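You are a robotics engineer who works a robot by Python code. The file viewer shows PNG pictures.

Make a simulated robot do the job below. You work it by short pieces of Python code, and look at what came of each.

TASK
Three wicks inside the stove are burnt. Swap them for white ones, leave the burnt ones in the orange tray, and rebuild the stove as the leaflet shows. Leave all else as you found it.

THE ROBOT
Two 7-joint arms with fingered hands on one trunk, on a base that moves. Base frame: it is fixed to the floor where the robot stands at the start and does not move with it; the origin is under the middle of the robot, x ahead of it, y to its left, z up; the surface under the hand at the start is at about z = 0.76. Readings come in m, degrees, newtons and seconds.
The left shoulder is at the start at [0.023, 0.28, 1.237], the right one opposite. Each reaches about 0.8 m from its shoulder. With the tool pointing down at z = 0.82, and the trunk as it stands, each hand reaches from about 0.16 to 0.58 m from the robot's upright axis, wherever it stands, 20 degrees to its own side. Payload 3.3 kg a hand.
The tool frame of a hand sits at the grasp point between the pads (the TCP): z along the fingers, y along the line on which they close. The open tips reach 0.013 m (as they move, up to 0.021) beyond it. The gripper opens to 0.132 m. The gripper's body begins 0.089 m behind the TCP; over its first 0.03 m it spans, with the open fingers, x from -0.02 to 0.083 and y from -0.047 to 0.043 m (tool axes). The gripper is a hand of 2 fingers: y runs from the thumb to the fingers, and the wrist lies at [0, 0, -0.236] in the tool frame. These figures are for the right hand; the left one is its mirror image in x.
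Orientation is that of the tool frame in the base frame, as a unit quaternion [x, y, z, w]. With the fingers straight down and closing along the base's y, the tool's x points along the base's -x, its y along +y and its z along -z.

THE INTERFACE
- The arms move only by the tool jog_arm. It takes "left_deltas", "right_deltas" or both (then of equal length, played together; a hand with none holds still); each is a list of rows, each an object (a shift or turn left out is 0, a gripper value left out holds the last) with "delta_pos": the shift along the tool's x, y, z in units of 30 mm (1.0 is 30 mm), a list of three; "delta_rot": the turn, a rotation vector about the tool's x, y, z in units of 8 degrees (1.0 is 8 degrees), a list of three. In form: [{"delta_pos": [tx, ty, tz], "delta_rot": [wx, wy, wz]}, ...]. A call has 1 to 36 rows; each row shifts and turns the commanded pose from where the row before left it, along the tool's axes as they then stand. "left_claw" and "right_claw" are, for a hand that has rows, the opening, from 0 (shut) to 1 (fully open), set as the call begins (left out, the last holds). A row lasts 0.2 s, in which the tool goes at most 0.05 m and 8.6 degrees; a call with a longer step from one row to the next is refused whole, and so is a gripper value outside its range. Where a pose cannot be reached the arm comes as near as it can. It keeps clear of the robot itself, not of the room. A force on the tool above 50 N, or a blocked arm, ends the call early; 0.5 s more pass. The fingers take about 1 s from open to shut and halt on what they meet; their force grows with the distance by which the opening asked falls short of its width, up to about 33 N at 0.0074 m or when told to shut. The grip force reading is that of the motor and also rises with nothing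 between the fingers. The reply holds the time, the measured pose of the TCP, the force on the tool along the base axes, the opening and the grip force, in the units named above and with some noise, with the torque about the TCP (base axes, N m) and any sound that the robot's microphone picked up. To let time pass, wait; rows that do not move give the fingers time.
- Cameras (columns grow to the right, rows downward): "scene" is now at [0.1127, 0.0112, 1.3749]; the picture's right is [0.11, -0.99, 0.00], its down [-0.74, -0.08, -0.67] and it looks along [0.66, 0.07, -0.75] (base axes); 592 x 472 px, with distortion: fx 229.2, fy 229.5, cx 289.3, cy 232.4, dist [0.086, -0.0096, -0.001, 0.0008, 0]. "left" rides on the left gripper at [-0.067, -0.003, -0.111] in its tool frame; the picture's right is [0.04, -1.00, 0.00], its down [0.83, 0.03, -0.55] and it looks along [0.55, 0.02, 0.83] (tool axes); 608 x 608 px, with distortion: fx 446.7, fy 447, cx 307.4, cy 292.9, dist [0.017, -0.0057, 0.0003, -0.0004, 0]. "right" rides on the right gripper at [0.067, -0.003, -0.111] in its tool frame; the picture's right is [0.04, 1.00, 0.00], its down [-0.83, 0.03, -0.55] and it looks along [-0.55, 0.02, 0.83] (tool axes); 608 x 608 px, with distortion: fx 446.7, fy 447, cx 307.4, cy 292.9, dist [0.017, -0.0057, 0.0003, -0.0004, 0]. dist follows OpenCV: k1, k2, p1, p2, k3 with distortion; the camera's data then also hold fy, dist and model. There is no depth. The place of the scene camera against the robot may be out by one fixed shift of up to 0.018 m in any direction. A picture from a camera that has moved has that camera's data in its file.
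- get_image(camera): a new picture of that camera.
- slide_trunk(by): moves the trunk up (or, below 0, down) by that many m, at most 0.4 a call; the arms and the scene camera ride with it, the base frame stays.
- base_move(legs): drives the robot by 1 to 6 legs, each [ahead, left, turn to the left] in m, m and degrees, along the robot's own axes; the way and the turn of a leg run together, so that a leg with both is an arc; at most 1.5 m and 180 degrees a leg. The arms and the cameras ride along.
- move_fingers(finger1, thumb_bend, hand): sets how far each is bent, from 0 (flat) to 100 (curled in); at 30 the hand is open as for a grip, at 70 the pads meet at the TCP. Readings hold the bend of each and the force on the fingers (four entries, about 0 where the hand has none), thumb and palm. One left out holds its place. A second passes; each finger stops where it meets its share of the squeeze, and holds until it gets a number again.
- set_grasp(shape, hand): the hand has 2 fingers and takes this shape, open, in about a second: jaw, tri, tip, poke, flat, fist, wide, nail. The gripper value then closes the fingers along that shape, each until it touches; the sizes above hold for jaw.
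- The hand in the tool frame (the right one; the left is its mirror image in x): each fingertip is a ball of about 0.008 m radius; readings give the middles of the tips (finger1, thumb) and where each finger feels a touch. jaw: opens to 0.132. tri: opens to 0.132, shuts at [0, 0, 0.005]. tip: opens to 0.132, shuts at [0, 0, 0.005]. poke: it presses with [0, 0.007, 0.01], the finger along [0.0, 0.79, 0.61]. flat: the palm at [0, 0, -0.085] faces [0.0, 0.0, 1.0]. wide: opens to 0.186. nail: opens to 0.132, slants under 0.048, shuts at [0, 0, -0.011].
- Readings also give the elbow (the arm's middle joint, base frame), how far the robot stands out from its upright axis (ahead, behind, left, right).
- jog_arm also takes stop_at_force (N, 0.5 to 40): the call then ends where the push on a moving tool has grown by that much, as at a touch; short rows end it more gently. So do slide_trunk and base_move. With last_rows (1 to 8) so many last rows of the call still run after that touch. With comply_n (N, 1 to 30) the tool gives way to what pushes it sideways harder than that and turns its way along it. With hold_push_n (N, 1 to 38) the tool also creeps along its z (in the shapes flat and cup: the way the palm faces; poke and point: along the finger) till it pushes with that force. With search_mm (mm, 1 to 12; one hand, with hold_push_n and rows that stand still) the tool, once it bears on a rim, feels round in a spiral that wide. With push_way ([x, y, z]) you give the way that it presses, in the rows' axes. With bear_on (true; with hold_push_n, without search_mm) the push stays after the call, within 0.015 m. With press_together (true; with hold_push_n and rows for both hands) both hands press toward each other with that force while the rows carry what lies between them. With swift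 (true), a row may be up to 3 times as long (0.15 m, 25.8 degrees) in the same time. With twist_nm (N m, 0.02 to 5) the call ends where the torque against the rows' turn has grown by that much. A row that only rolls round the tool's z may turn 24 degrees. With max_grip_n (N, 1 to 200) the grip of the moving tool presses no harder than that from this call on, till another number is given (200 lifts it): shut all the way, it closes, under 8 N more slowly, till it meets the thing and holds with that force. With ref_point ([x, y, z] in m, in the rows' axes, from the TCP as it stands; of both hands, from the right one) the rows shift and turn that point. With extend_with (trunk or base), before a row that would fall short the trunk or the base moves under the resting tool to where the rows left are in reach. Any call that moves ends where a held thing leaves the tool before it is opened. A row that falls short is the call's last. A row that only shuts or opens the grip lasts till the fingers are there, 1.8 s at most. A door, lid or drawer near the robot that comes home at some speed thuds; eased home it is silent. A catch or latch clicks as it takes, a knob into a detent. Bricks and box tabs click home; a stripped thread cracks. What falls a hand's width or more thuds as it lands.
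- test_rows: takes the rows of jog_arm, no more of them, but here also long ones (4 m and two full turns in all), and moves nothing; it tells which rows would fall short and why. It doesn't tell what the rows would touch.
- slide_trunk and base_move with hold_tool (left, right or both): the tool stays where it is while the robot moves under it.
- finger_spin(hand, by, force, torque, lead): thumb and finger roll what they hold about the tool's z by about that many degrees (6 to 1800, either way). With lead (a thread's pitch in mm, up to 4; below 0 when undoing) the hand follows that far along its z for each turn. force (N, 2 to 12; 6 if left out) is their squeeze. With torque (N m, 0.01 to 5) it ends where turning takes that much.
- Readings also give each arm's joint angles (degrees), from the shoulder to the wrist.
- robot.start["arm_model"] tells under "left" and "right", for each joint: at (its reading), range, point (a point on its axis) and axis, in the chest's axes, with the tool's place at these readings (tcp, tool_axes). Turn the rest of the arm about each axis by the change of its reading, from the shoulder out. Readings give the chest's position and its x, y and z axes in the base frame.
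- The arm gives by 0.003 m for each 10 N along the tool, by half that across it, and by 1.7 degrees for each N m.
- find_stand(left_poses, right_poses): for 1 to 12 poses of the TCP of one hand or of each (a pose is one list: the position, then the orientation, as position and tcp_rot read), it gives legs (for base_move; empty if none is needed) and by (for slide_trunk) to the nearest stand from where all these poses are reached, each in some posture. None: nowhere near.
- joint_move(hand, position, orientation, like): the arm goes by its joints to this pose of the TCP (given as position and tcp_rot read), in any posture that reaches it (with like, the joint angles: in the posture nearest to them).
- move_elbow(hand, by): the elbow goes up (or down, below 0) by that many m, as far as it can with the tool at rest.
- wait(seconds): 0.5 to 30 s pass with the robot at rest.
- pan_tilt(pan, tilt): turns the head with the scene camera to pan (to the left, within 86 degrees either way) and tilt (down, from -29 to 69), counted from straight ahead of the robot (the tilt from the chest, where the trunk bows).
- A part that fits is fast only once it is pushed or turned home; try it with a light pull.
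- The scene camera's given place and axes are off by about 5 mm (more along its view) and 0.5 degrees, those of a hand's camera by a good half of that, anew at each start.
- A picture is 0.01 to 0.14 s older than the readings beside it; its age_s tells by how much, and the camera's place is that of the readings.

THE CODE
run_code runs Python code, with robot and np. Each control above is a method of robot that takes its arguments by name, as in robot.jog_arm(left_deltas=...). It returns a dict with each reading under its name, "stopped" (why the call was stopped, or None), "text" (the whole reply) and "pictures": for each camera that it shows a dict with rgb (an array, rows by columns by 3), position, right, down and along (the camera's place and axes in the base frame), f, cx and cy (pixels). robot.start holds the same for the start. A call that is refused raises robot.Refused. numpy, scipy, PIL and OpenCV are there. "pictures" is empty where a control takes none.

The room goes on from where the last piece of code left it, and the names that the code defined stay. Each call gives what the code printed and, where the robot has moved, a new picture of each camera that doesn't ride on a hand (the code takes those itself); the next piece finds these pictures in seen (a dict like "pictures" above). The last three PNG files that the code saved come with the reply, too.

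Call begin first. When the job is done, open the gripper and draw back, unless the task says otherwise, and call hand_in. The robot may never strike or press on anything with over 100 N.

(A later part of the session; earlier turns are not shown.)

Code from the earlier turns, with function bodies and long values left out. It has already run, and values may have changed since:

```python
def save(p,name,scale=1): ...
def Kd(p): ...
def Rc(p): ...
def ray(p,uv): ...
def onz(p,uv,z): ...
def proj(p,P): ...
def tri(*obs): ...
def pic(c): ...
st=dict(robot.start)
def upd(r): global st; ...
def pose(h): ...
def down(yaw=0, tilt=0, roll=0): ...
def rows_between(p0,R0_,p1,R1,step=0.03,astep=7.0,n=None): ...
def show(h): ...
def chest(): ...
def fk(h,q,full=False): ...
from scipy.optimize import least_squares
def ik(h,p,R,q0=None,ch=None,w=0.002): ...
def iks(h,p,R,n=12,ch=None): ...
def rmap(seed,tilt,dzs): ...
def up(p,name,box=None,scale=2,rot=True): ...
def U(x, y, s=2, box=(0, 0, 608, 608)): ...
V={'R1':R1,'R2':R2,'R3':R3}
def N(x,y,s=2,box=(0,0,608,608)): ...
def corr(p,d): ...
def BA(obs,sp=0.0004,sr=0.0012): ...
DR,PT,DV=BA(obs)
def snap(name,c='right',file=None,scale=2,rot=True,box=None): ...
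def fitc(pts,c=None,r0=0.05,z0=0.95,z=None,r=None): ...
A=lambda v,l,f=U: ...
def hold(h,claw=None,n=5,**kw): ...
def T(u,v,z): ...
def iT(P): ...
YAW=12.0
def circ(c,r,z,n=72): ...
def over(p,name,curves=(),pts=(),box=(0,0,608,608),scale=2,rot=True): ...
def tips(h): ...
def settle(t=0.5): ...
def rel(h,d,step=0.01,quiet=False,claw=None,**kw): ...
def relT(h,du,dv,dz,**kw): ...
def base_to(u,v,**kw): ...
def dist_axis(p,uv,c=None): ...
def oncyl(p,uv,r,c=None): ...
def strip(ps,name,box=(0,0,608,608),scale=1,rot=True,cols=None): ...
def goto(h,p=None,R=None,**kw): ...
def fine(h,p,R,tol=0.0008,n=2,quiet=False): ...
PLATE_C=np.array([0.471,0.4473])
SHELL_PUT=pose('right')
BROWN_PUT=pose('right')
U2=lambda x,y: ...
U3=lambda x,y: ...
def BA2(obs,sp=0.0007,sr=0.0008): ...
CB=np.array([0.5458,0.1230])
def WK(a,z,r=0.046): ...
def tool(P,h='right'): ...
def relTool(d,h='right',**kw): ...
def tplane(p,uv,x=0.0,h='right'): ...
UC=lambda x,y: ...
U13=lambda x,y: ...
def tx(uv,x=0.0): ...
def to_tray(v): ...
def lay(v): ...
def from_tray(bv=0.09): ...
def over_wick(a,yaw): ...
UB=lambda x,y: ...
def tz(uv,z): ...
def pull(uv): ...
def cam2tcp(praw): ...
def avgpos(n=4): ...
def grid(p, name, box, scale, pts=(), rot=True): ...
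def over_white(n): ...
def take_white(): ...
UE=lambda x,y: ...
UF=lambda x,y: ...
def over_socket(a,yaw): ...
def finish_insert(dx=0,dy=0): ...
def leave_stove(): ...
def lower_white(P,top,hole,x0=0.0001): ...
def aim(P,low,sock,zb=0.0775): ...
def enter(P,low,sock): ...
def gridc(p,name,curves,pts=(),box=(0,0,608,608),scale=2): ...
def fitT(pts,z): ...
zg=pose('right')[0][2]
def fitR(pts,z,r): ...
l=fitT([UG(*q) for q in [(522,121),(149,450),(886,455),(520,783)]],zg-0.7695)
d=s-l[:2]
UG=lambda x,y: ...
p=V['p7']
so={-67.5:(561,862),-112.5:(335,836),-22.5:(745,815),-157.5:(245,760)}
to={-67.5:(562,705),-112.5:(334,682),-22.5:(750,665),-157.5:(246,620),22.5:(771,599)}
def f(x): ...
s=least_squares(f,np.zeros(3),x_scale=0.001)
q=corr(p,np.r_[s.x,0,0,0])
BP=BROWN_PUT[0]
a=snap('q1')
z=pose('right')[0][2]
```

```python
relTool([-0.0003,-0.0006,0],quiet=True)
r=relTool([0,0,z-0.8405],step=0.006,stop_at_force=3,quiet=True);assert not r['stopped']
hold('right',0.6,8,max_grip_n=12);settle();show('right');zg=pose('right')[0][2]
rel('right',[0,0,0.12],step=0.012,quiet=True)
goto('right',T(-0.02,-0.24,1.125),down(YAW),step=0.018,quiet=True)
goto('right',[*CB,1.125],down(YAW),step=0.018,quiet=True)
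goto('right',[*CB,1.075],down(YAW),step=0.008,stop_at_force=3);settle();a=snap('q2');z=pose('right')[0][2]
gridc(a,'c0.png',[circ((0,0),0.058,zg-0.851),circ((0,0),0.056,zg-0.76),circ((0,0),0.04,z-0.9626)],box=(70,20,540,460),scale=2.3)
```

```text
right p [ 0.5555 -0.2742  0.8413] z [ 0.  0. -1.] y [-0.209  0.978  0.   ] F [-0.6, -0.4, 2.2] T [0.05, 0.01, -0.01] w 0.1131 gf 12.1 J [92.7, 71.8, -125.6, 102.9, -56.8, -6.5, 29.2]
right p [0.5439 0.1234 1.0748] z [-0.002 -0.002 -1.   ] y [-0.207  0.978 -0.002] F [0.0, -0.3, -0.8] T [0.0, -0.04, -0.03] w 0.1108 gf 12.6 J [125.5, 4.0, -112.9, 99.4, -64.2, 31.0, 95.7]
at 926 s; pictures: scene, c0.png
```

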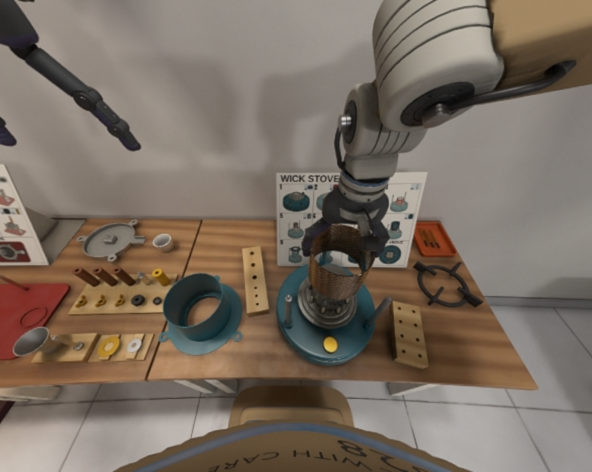

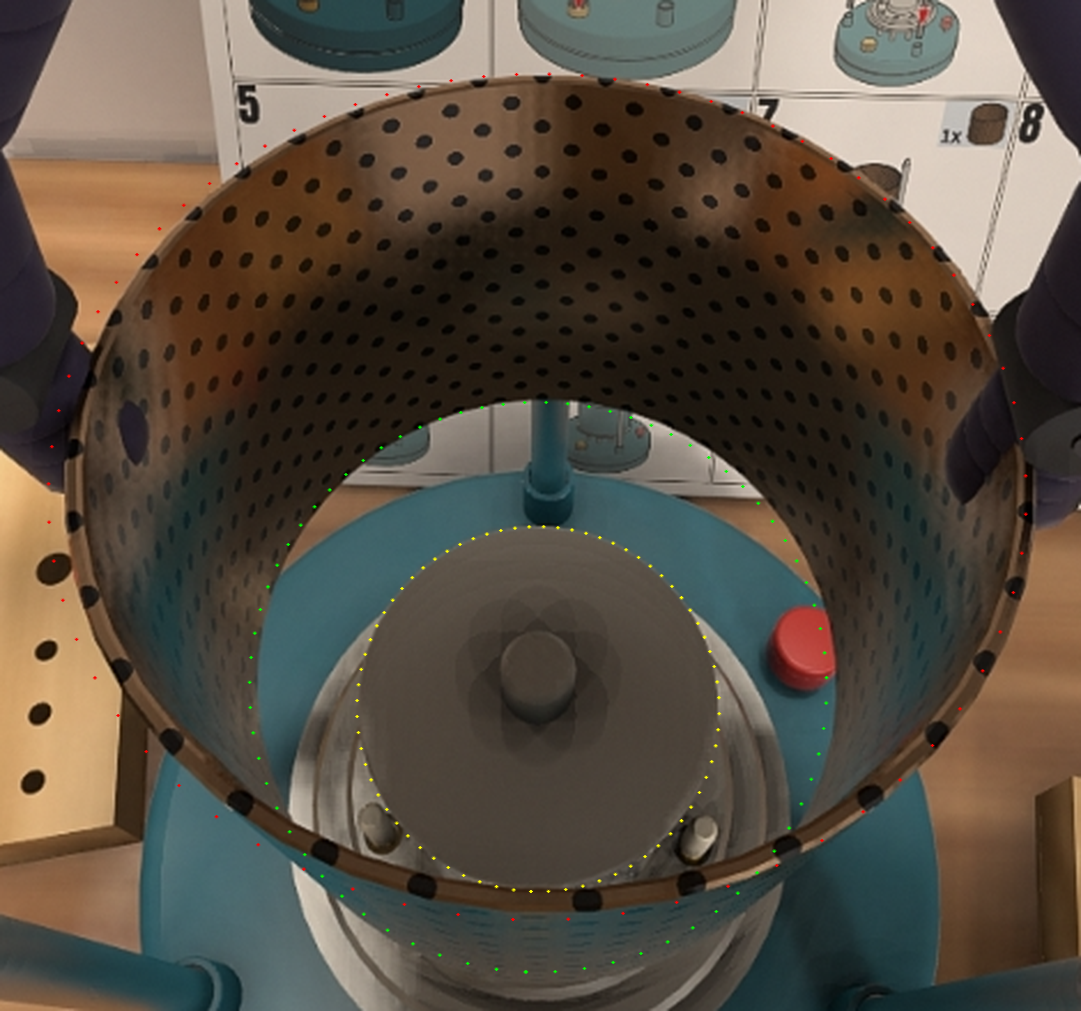

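```python
relTool([0,0.0015,0],quiet=True)
r=rel('right',[0,0,-(z-0.978)],step=0.005,stop_at_force=2.5);settle();a=snap('q3');z=pose('right')[0][2]
gridc(a,'c0.png',[circ((0,0),0.058,zg-0.851),circ((0,0),0.058,zg-0.76),circ((0,0),0.04,z-0.9626),circ((0,0),0.072,z-0.866)],box=(70,0,540,460),scale=2.3)
```

```text
right p [0.5452 0.125  0.9779] z [ 0.    -0.002 -1.   ] y [-0.209  0.978 -0.002] F [-0.2, -0.1, -1.2] T [0.01, 0.0, 0.0] w 0.1103 gf 11.9 J [112.7, 1.5, -119.0, 99.0, -58.8, 17.4, 96.9]
at 932 s; pictures: scene, c0.png
```

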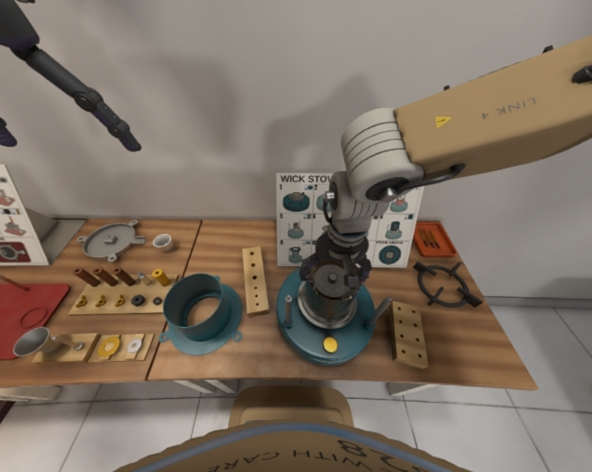

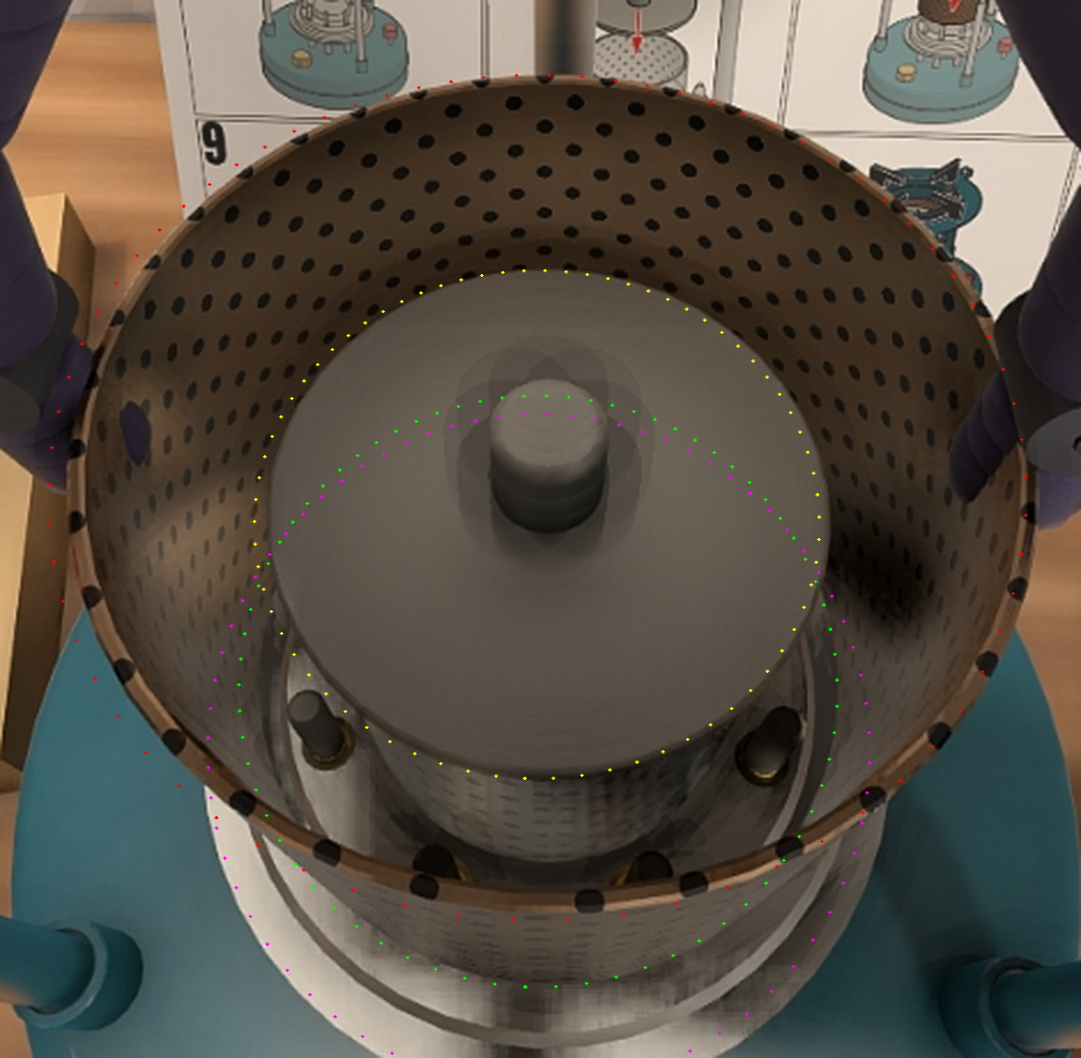

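```python
r=rel('right',[0,0,-0.027],step=0.002,stop_at_force=3.5);settle();show('right');print('expected',0.9565+zg-0.8404)
a=snap('q4');strip([V['g2'],a],'m.png',box=(70,0,540,460),scale=1.8)
```

```text
STOPPED: stopped in row 12 (right hand): the force on the tool changed by as much as was asked; the commanded pose now lies on the row's line, as far along as the tool got
right p [0.5448 0.1253 0.9579] z [ 0.  0. -1.] y [-0.209  0.978  0.   ] F [-0.8, 0.2, -0.5] T [0.03, 0.02, -0.01] w 0.11 gf 12.0 J [109.9, 1.0, -120.1, 98.1, -58.0, 15.0, 96.4]
right p [0.5447 0.1253 0.958 ] z [ 0.  0. -1.] y [-0.209  0.978  0.   ] F [-0.3, -0.9, -0.6] T [0.05, 0.02, 0.0] w 0.11 gf 12.1 J [109.9, 1.0, -120.1, 98.1, -58.0, 15.0, 96.4]
expected 0.9574
at 935 s; pictures: scene, m.png
```

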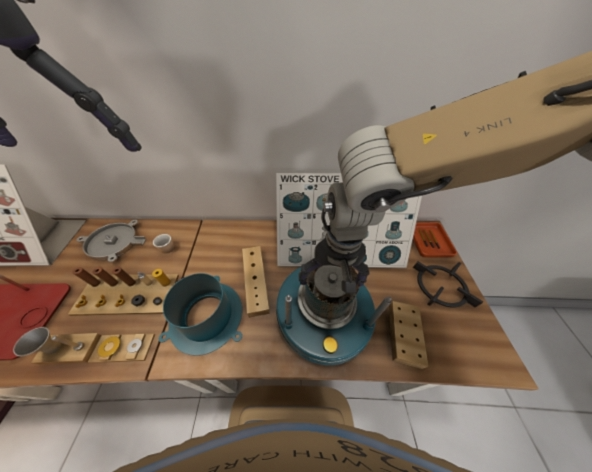

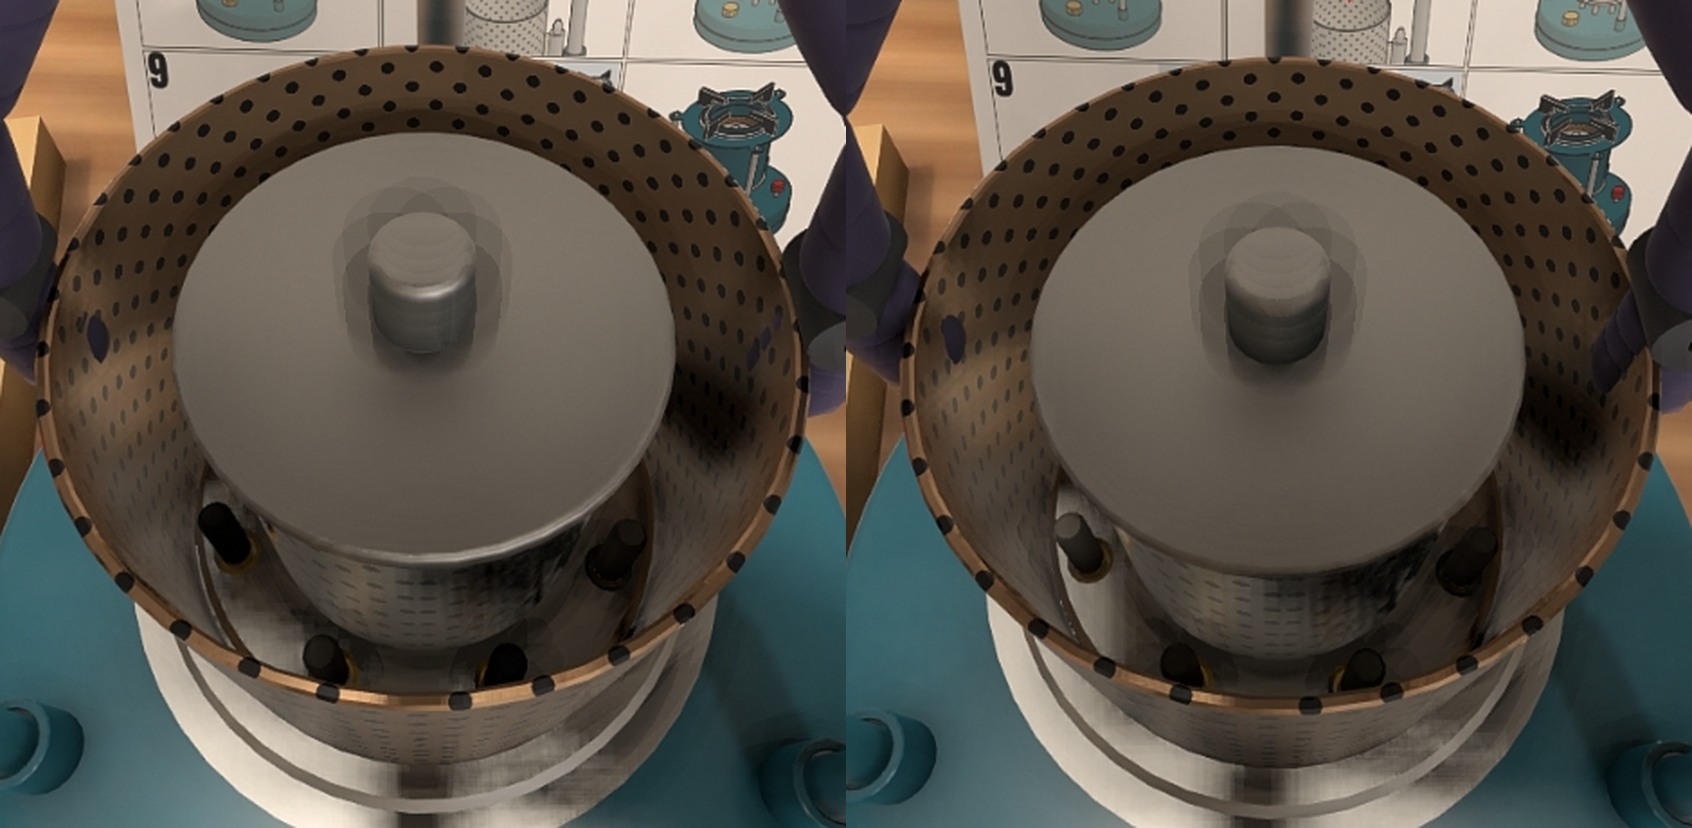

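```python
hold('right',1.0,6)
rel('right',[0,0,0.11],step=0.012,quiet=True,stop_at_force=3)
goto('right',T(0.02,-0.17,1.07),down(YAW+90,20),quiet=True,claw=0.8)
goto('right',T(0.04,-0.16,0.97),down(YAW+100,45),step=0.015,stop_at_force=4);settle();a=snap('q5')
over(a,'c1.png',[circ(CB,0.058,0.967),circ(CB,0.058,0.876)],[[*CB,0.979]],box=(150,130,460,400),scale=3.5)
goto('right',T(0.02,-0.19,1.07),down(YAW+90,20),quiet=True)
goto('right',T(0.02,-0.17,1.10),down(YAW),quiet=True)
base_to(-0.435,0.085)
base_to(-0.435,0.41);print(st['chest position'])
upd(robot.set_grasp(shape='wide',hand='right'))
SP=SHELL_PUT[0]
goto('right',[SP[0],SP[1],1.06],down(YAW),quiet=True,claw=0.84)
goto('right',[SP[0],SP[1],0.915],down(YAW),step=0.015,stop_at_force=3);settle()
a=snap('r1');z=pose('right')[0][2]
gridc(a,'c0.png',[circ((0,0),0.069,z-0.882)],box=(30,0,580,450),scale=2)
```

```text
right p [ 0.6198 -0.0249  0.9704] z [-0.264  0.661 -0.702] y [-0.928 -0.374 -0.003] F [0.1, 0.3, -0.4] T [0.01, -0.02, -0.01] w 0.1039 gf 0.0 J [98.6, 49.8, -125.0, 84.0, -35.2, 47.3, -52.0]
base [-0.4363  0.0851  0.    ] 12.4
base [-0.4357  0.4056  0.    ] 12.1
[0.0418, 0.4334, 1.2753]
right p [0.4688 0.4456 0.9155] z [-0.002 -0.002 -1.   ] y [-0.209  0.978 -0.002] F [0.4, -0.3, 0.0] T [0.0, -0.02, 0.01] w 0.1581 gf 0.2 J [100.2, -5.9, -125.3, 71.4, -57.7, 20.0, 80.2]
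at 973 s; pictures: scene, c1.png, c0.png
```

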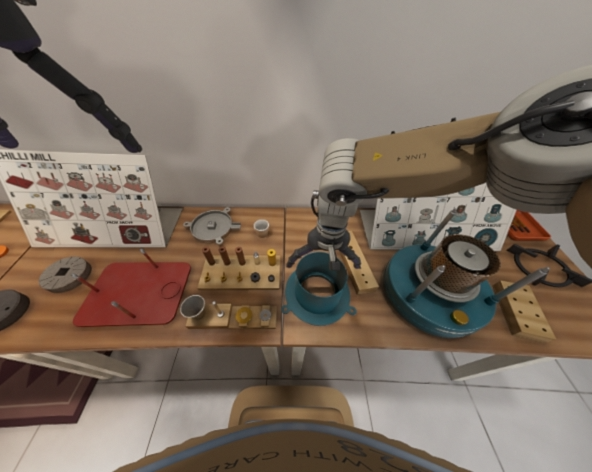

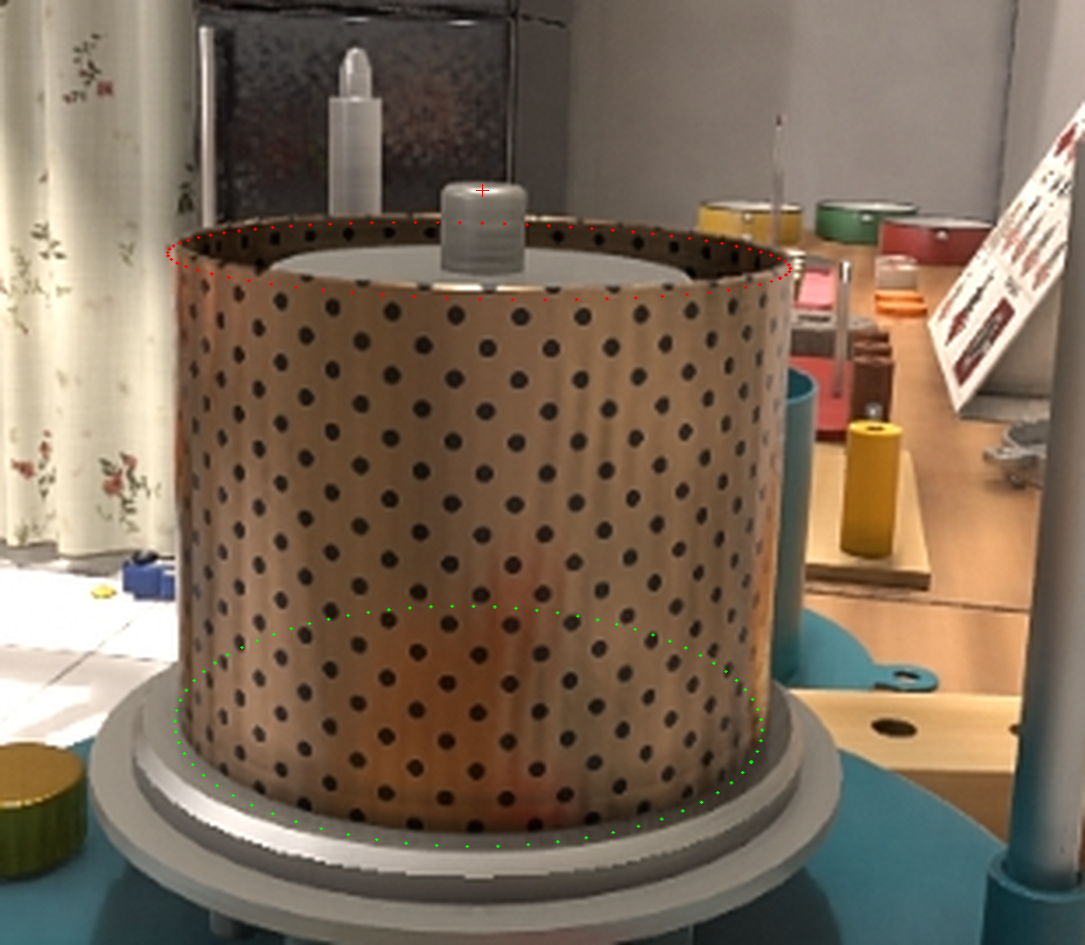

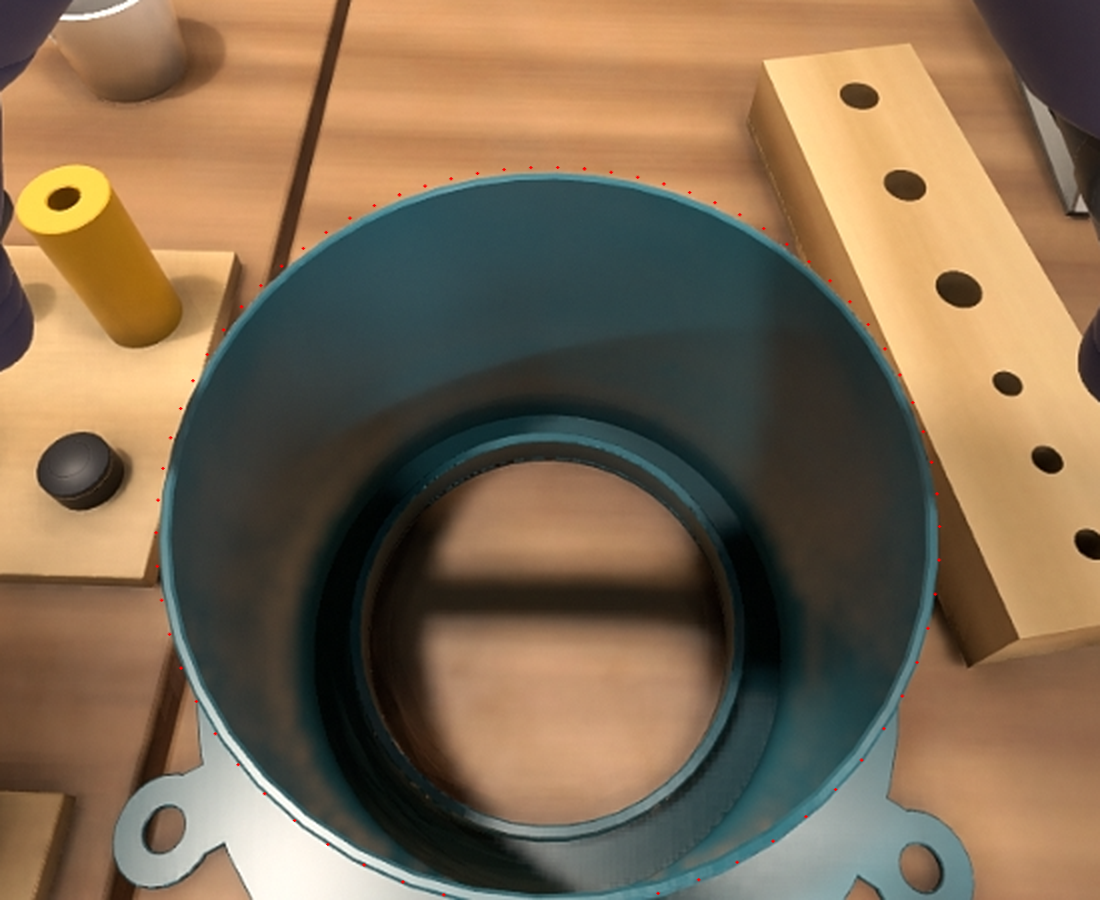

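```python
relTool([0.0006,0.0003,0],quiet=True)
r=relTool([0,0,z-0.868],step=0.006,stop_at_force=3,quiet=True);assert not r['stopped']
hold('right',0.6,8,max_grip_n=15);settle();show('right');zg=pose('right')[0][2]
rel('right',[0,0,0.04],step=0.005,quiet=True,stop_at_force=6);settle();show('right');a=snap('r2')
rel('right',[0,0,0.08],step=0.012,quiet=True)
upd(robot.slide_trunk(by=0.08))
goto('right',[SP[0],SP[1],1.145],down(YAW),step=0.015,quiet=True)
goto('right',[*CB,1.145],down(YAW),step=0.015,quiet=True)
goto('right',[*CB,1.10],down(YAW),step=0.008,stop_at_force=3);settle();b=snap('r3');z=pose('right')[0][2]
gridc(b,'c0.png',[circ((0,0),0.069,zg-0.882),circ((0,0),0.067,zg-0.7625),circ((0,0),0.058,z-0.967),circ((0,0),0.04,z-0.9626)],box=(20,0,590,470),scale=2)
```

```text
right p [0.4697 0.4463 0.8667] z [-0.002 -0.004 -1.   ] y [-0.207  0.978 -0.004] F [-0.1, -0.4, 1.6] T [-0.05, -0.01, -0.05] w 0.1374 gf 15.0 J [92.4, -7.3, -125.6, 64.6, -57.7, 16.0, 76.2]
right p [0.4691 0.4478 0.9055] z [-0.002 -0.    -1.   ] y [-0.207  0.978  0.   ] F [-0.8, -0.2, -2.0] T [0.01, -0.03, -0.04] w 0.1348 gf 14.8 J [97.6, -5.3, -121.9, 69.4, -61.2, 17.4, 77.4]
right p [0.5461 0.1221 1.1001] z [-0.002  0.002 -1.   ] y [-0.207  0.978  0.002] F [0.2, 0.4, -1.8] T [-0.01, -0.02, 0.03] w 0.1343 gf 15.1 J [119.3, 41.6, -132.5, 83.2, -70.3, 23.7, 37.8]
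at 996 s; pictures: scene, c0.png
```

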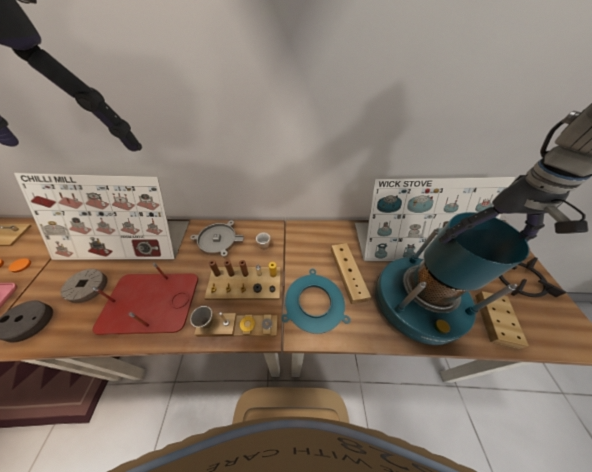

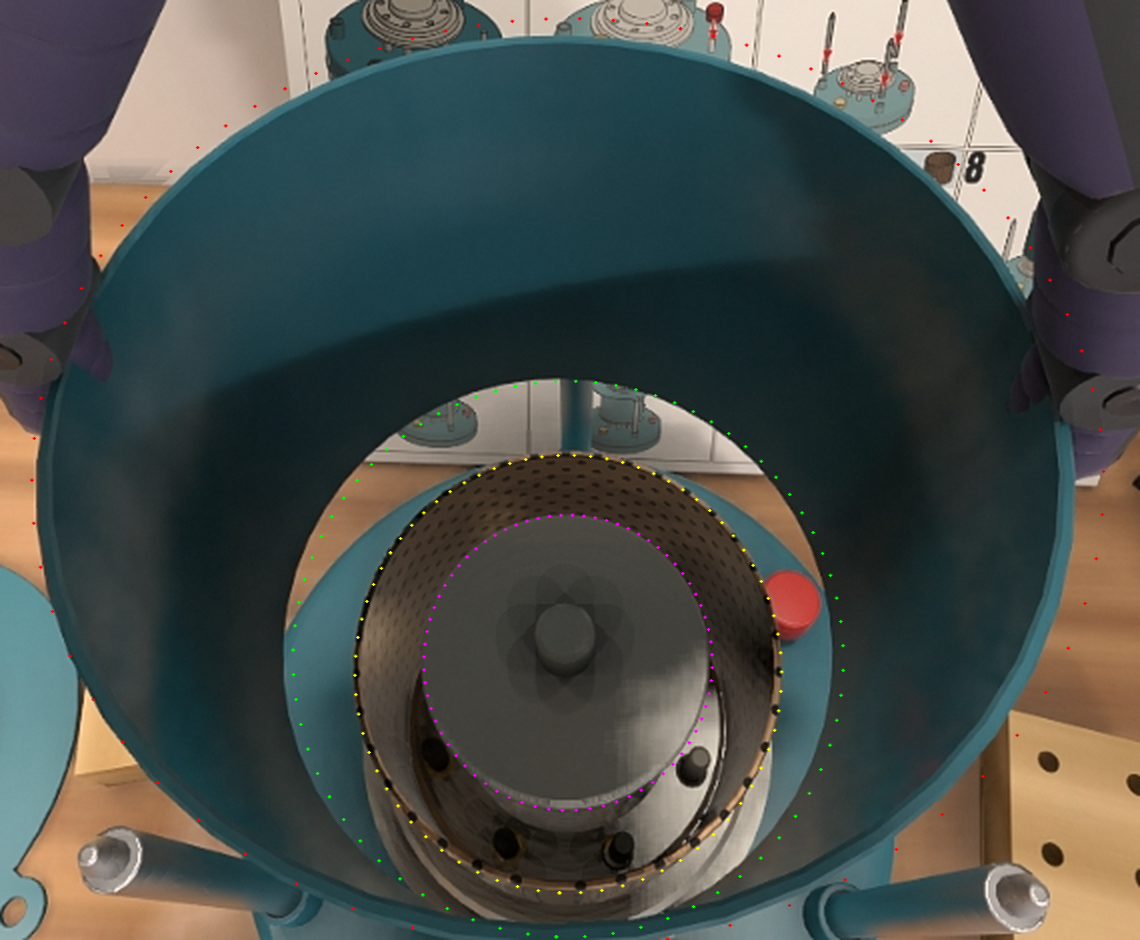

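```python
UG=lambda x,y:U(x,y,2,(20,0,590,470))
def fitRZ(pts,r,z0):
    f=lambda x:np.linalg.norm(np.array([tz(uv,x[2])[:2] for uv in pts])-x[:2],axis=1)-r
    s=least_squares(f,[0,0,z0],x_scale=0.001);print('fit c,z(mm)',(s.x*1000).round(1),'res',(s.fun*1000).round(1));return s.x
t=fitRZ([UG(*q) for q in [(570,37),(37,500),(1073,500),(560,940)]],0.069,-0.015)
b=fitT([UG(*q) for q in [(560,378),(284,660),(831,660),(367,460),(757,460),(340,847),(775,842)]],t[2]+0.1195)
s=fitT([UG(*q) for q in [(566,451),(354,680),(780,680),(560,893)]],z-0.967)
d=s[:2]-b[:2];print(d)
relTool([d[0],d[1],0],quiet=True)
r=rel('right',[0,0,-(z-0.997)],step=0.005,stop_at_force=2.5);settle();a=snap('r4');z=pose('right')[0][2]
gridc(a,'c0.png',[circ(t[:2],0.069,t[2]),circ(b[:2],b[2],t[2]+0.1195),circ(b[:2],0.058,z-0.967),circ(b[:2],0.04,z-0.9626)],box=(20,0,590,470),scale=2)
```

```text
fit c,z(mm) [ -0.4   1.5 -11. ] res [-0.   0.1  0.1 -0.1]
fit c(mm) [-0.8  2.3] r 69.0 res [ 0.6 -1.  -1.4 -0.5  0.7  1.1  0.5]
fit c(mm) [-0.7  0.2] r 58.4 res [ 0.3 -0.3 -0.3  0.4]
[ 0.0001 -0.0021]
right p [0.5474 0.1214 0.9967] z [-0.002  0.002 -1.   ] y [-0.207  0.978  0.002] F [0.0, 0.1, -2.4] T [0.03, -0.02, -0.02] w 0.1343 gf 15.4 J [100.6, 43.1, -124.6, 77.9, -64.5, 13.0, 35.6]
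at 1002 s; pictures: scene, c0.png
```

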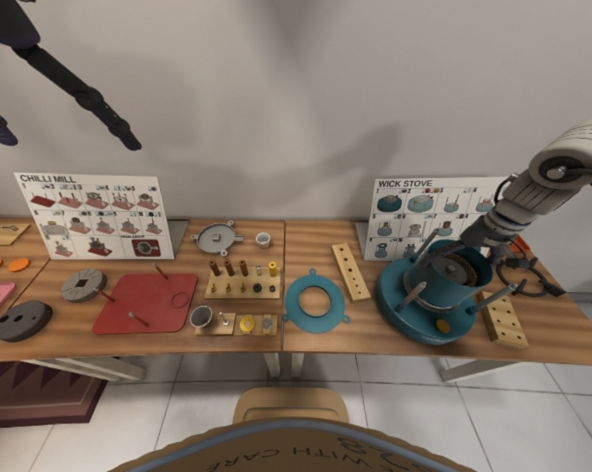

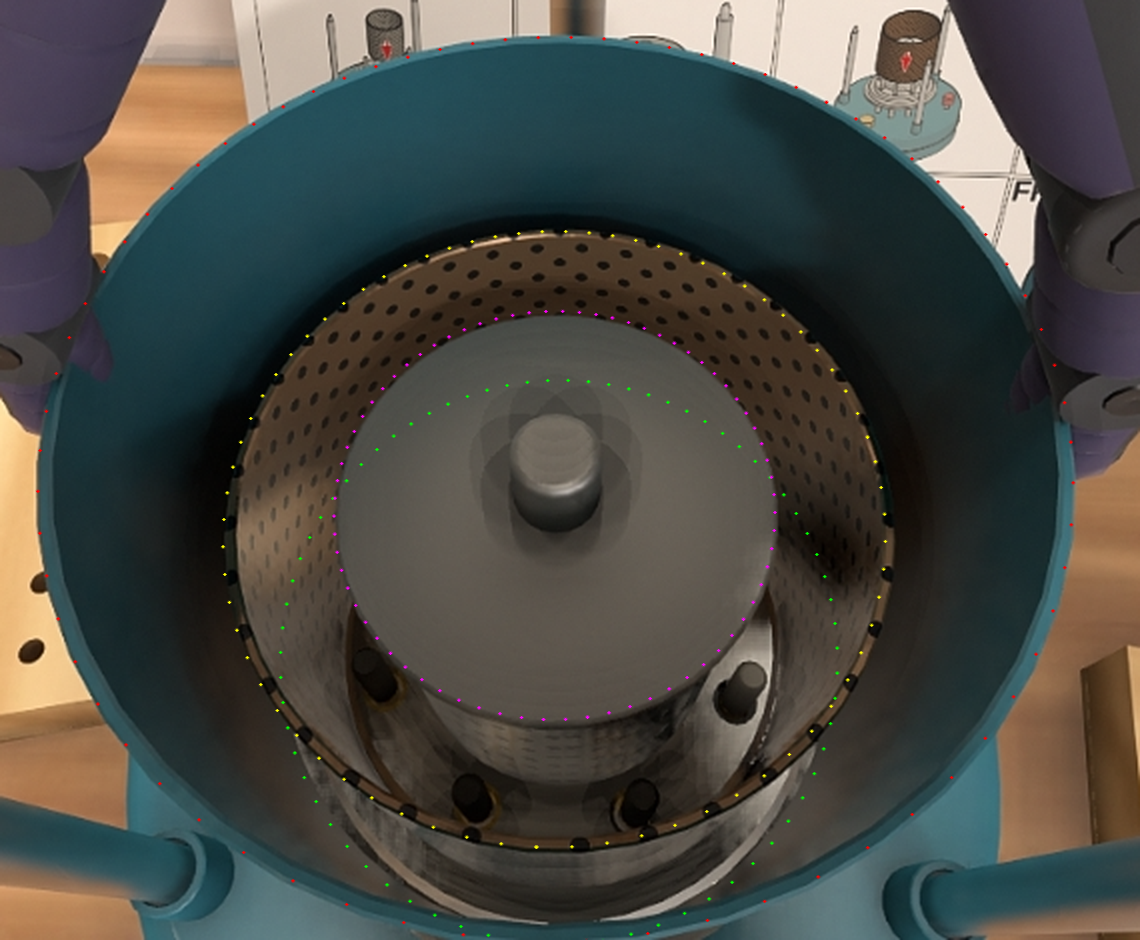

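```python
relTool([0.0003,-0.0003,0],quiet=True)
r=rel('right',[0,0,-0.03],step=0.002,stop_at_force=4);settle();show('right')
a=snap('r5');strip([V['f3'],a],'m.png',box=(20,0,590,470),scale=1.5)
```

```text
STOPPED: stopped in row 13 (right hand): the force on the tool changed by as much as was asked; the commanded pose now lies on the row's line, as far along as the tool got
right p [0.5465 0.1214 0.9744] z [ 0.    -0.002 -1.   ] y [-0.207  0.978 -0.002] F [-0.5, 0.3, -0.3] T [-0.11, 0.0, 0.04] w 0.1344 gf 15.4 J [97.2, 42.4, -124.5, 76.1, -62.0, 11.8, 35.1]
right p [0.5465 0.1214 0.9744] z [-0.002 -0.    -1.   ] y [-0.207  0.978  0.   ] F [1.1, 1.2, -0.4] T [-0.08, -0.04, 0.03] w 0.1344 gf 15.0 J [97.2, 42.5, -124.5, 76.1, -62.0, 11.8, 35.1]
at 1006 s; pictures: scene, m.png
```

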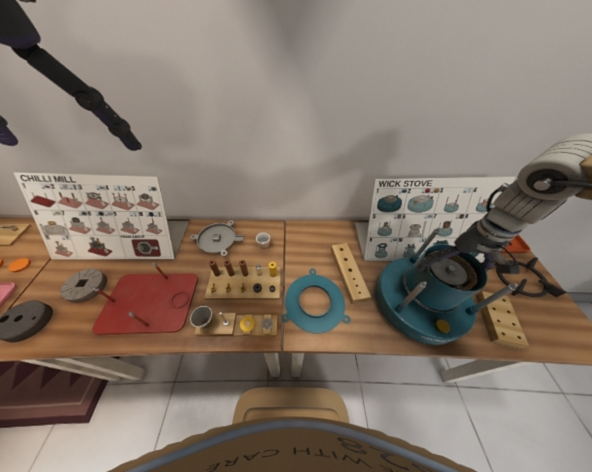

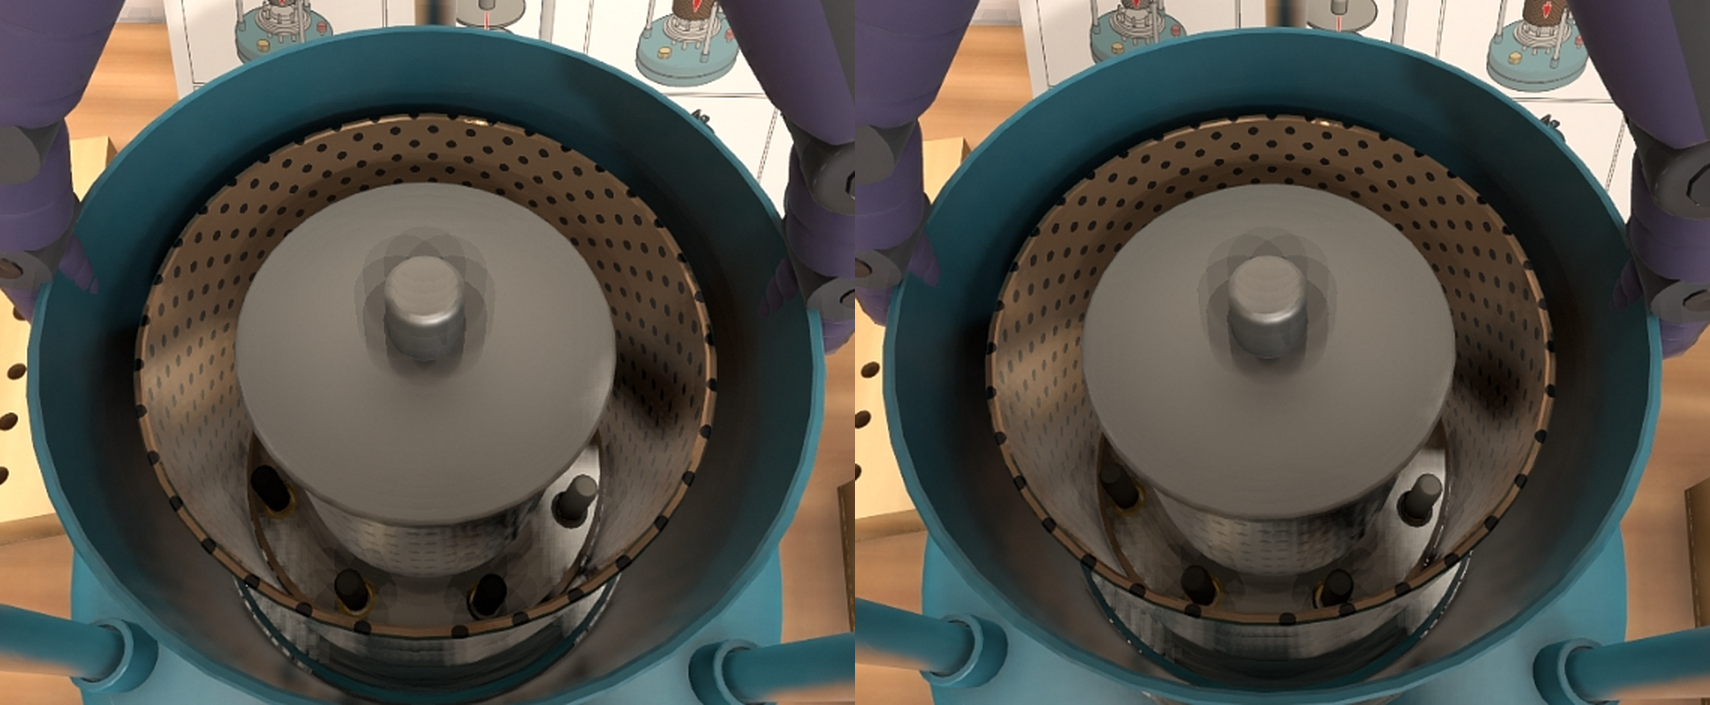

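```python
hold('right',0.85,6)
rel('right',[0,0,0.10],step=0.012,quiet=True,stop_at_force=3);settle()
a=snap('s1');over(a,'c0.png',[circ(CB,0.069,0.9857),circ(CB,0.058,0.967)],[PT[k] for k in ['PL','PB','PR']],scale=1.8)
upd(robot.set_grasp(shape='jaw',hand='right'))
goto('right',[*PLATE_C,1.07],down(YAW),quiet=True,claw=0.97)
goto('right',[*PLATE_C,0.97],down(YAW),quiet=True)
upd(robot.slide_trunk(by=-0.125))
goto('right',[*PLATE_C,0.815],down(YAW),step=0.01,stop_at_force=3);settle();print(st['right_elbow'])
a=snap('s2');z=pose('right')[0][2]
gridc(a,'c1.png',[circ((0,0),0.055,z-0.7745)],scale=2)
```

```text
right p [0.4702 0.4467 0.814 ] z [-0.002 -0.    -1.   ] y [-0.209  0.978  0.   ] F [-0.2, -0.2, -0.8] T [0.04, 0.03, 0.01] w 0.1272 gf 0.0 J [82.8, -4.6, -105.8, 56.0, -72.8, 1.5, 62.1]
[0.3883, 0.2678, 1.1843]
at 1025 s; pictures: scene, c0.png, c1.png
```

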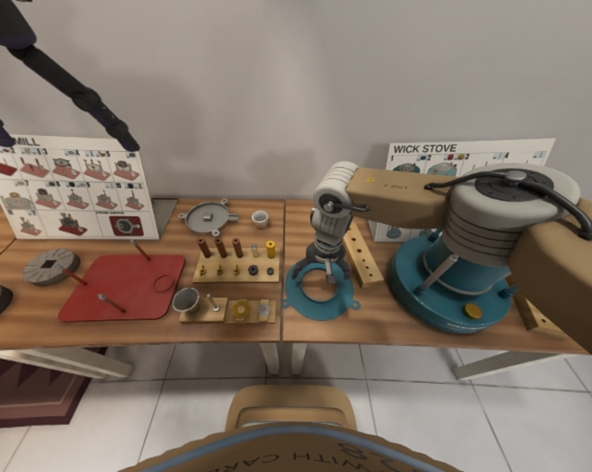

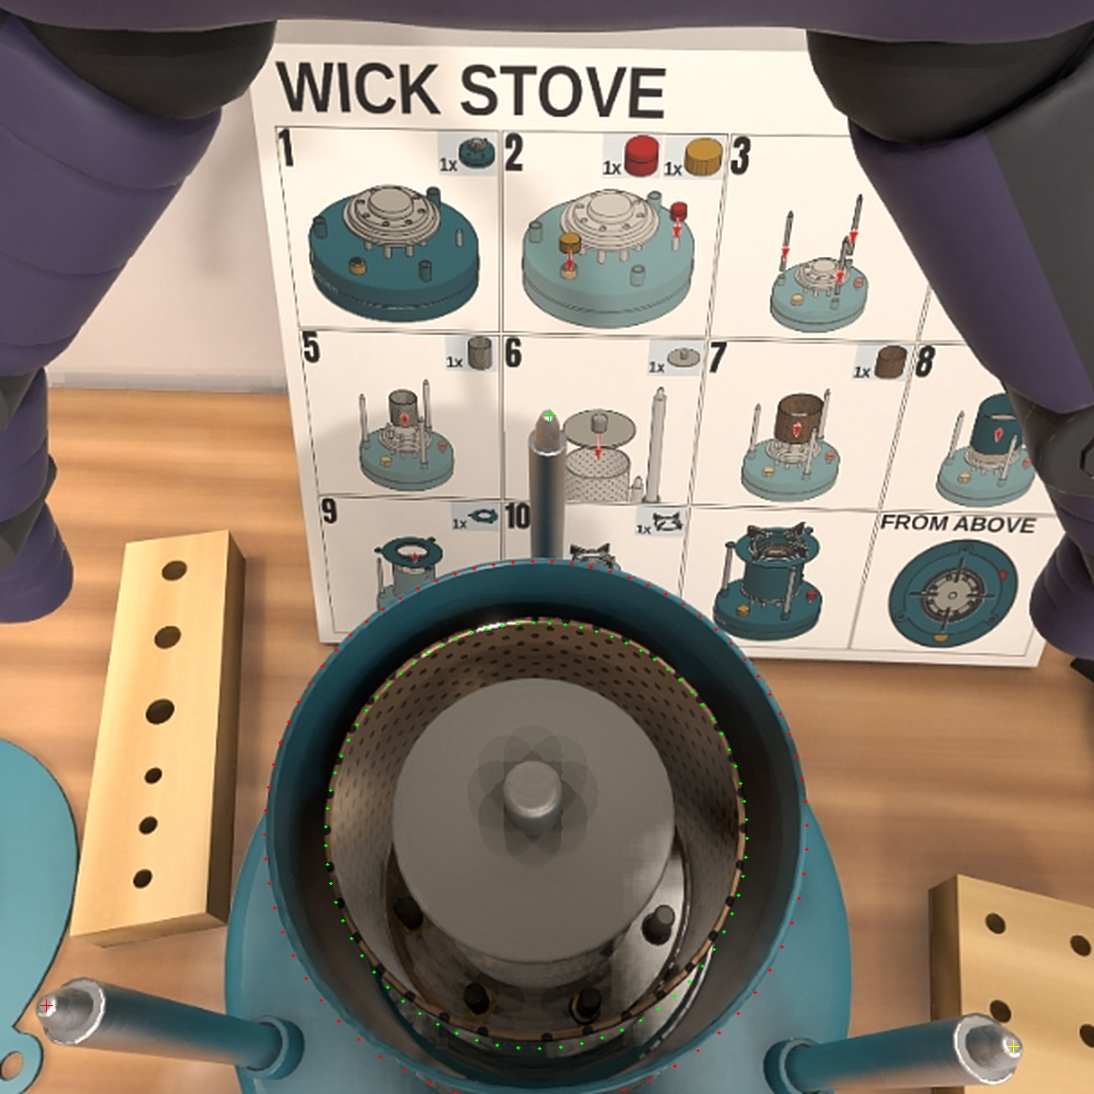

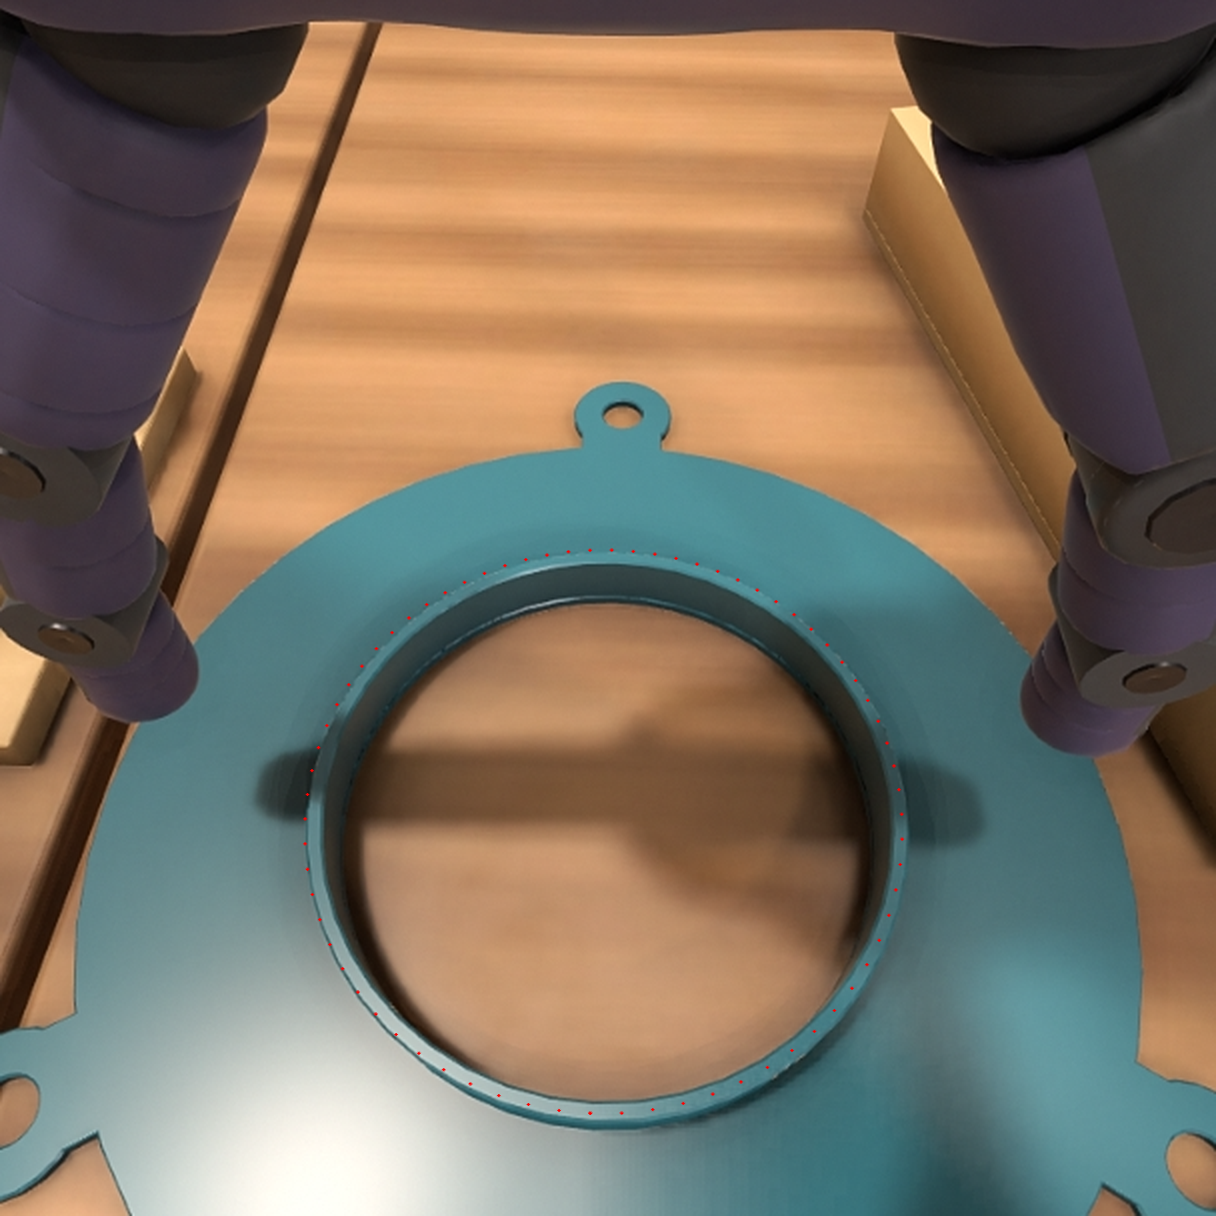

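```python
c=fitRZ([U(*q) for q in [(605,552),(306,840),(908,850),(605,1119)]],0.055,0.04)
fitRZ([U(*q) for q in [(610,422),(232,760),(988,765),(610,1094)]],0.055,0.0)
relTool([c[0],c[1]+0.0005,0],quiet=True)
relTool([0,0,c[2]-0.008],step=0.006,stop_at_force=3,quiet=True)
r=rel('right',[0,0,-0.011],step=0.002,stop_at_force=2.0);settle();a=snap('s3')
hold('right',0.6,8,max_grip_n=20);settle();show('right');zg=pose('right')[0][2];b=snap('s4')
rel('right',[0,0,0.02],step=0.004,quiet=True);settle();c_=snap('s5');show('right')
strip([a,b,c_],'m.png',scale=1.0)
```

```text
fit c,z(mm) [ 1.  -0.8 39.3] res [-0.1  0.1  0.1 -0.2]
fit c,z(mm) [ 1.7 -1.1  0.4] res [-0.  0.  0. -0.]
STOPPED: stopped in row 6 (right hand): the force on the tool changed by as much as was asked; the commanded pose now lies on the row's line, as far along as the tool got
right p [0.4696 0.4468 0.7763] z [-0.002 -0.    -1.   ] y [-0.207  0.978  0.   ] F [0.2, -0.8, 1.2] T [0.02, -0.01, -0.02] w 0.127 gf 0.0 J [78.0, -7.0, -108.9, 48.8, -68.4, 1.3, 58.4]
right p [0.4699 0.4478 0.7769] z [-0.002  0.004 -1.   ] y [-0.209  0.978  0.004] F [-0.1, 0.7, 2.7] T [0.08, 0.0, -0.01] w 0.101 gf 20.1 J [78.1, -6.9, -108.8, 49.0, -68.3, 1.3, 58.3]
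right p [0.4694 0.4455 0.7948] z [-0.002  0.002 -1.   ] y [-0.207  0.978  0.002] F [-0.1, -0.6, -3.0] T [0.05, 0.01, -0.02] w 0.1009 gf 20.5 J [80.3, -5.4, -106.7, 53.1, -71.0, 0.6, 60.3]
at 1033 s; pictures: scene, m.png
```

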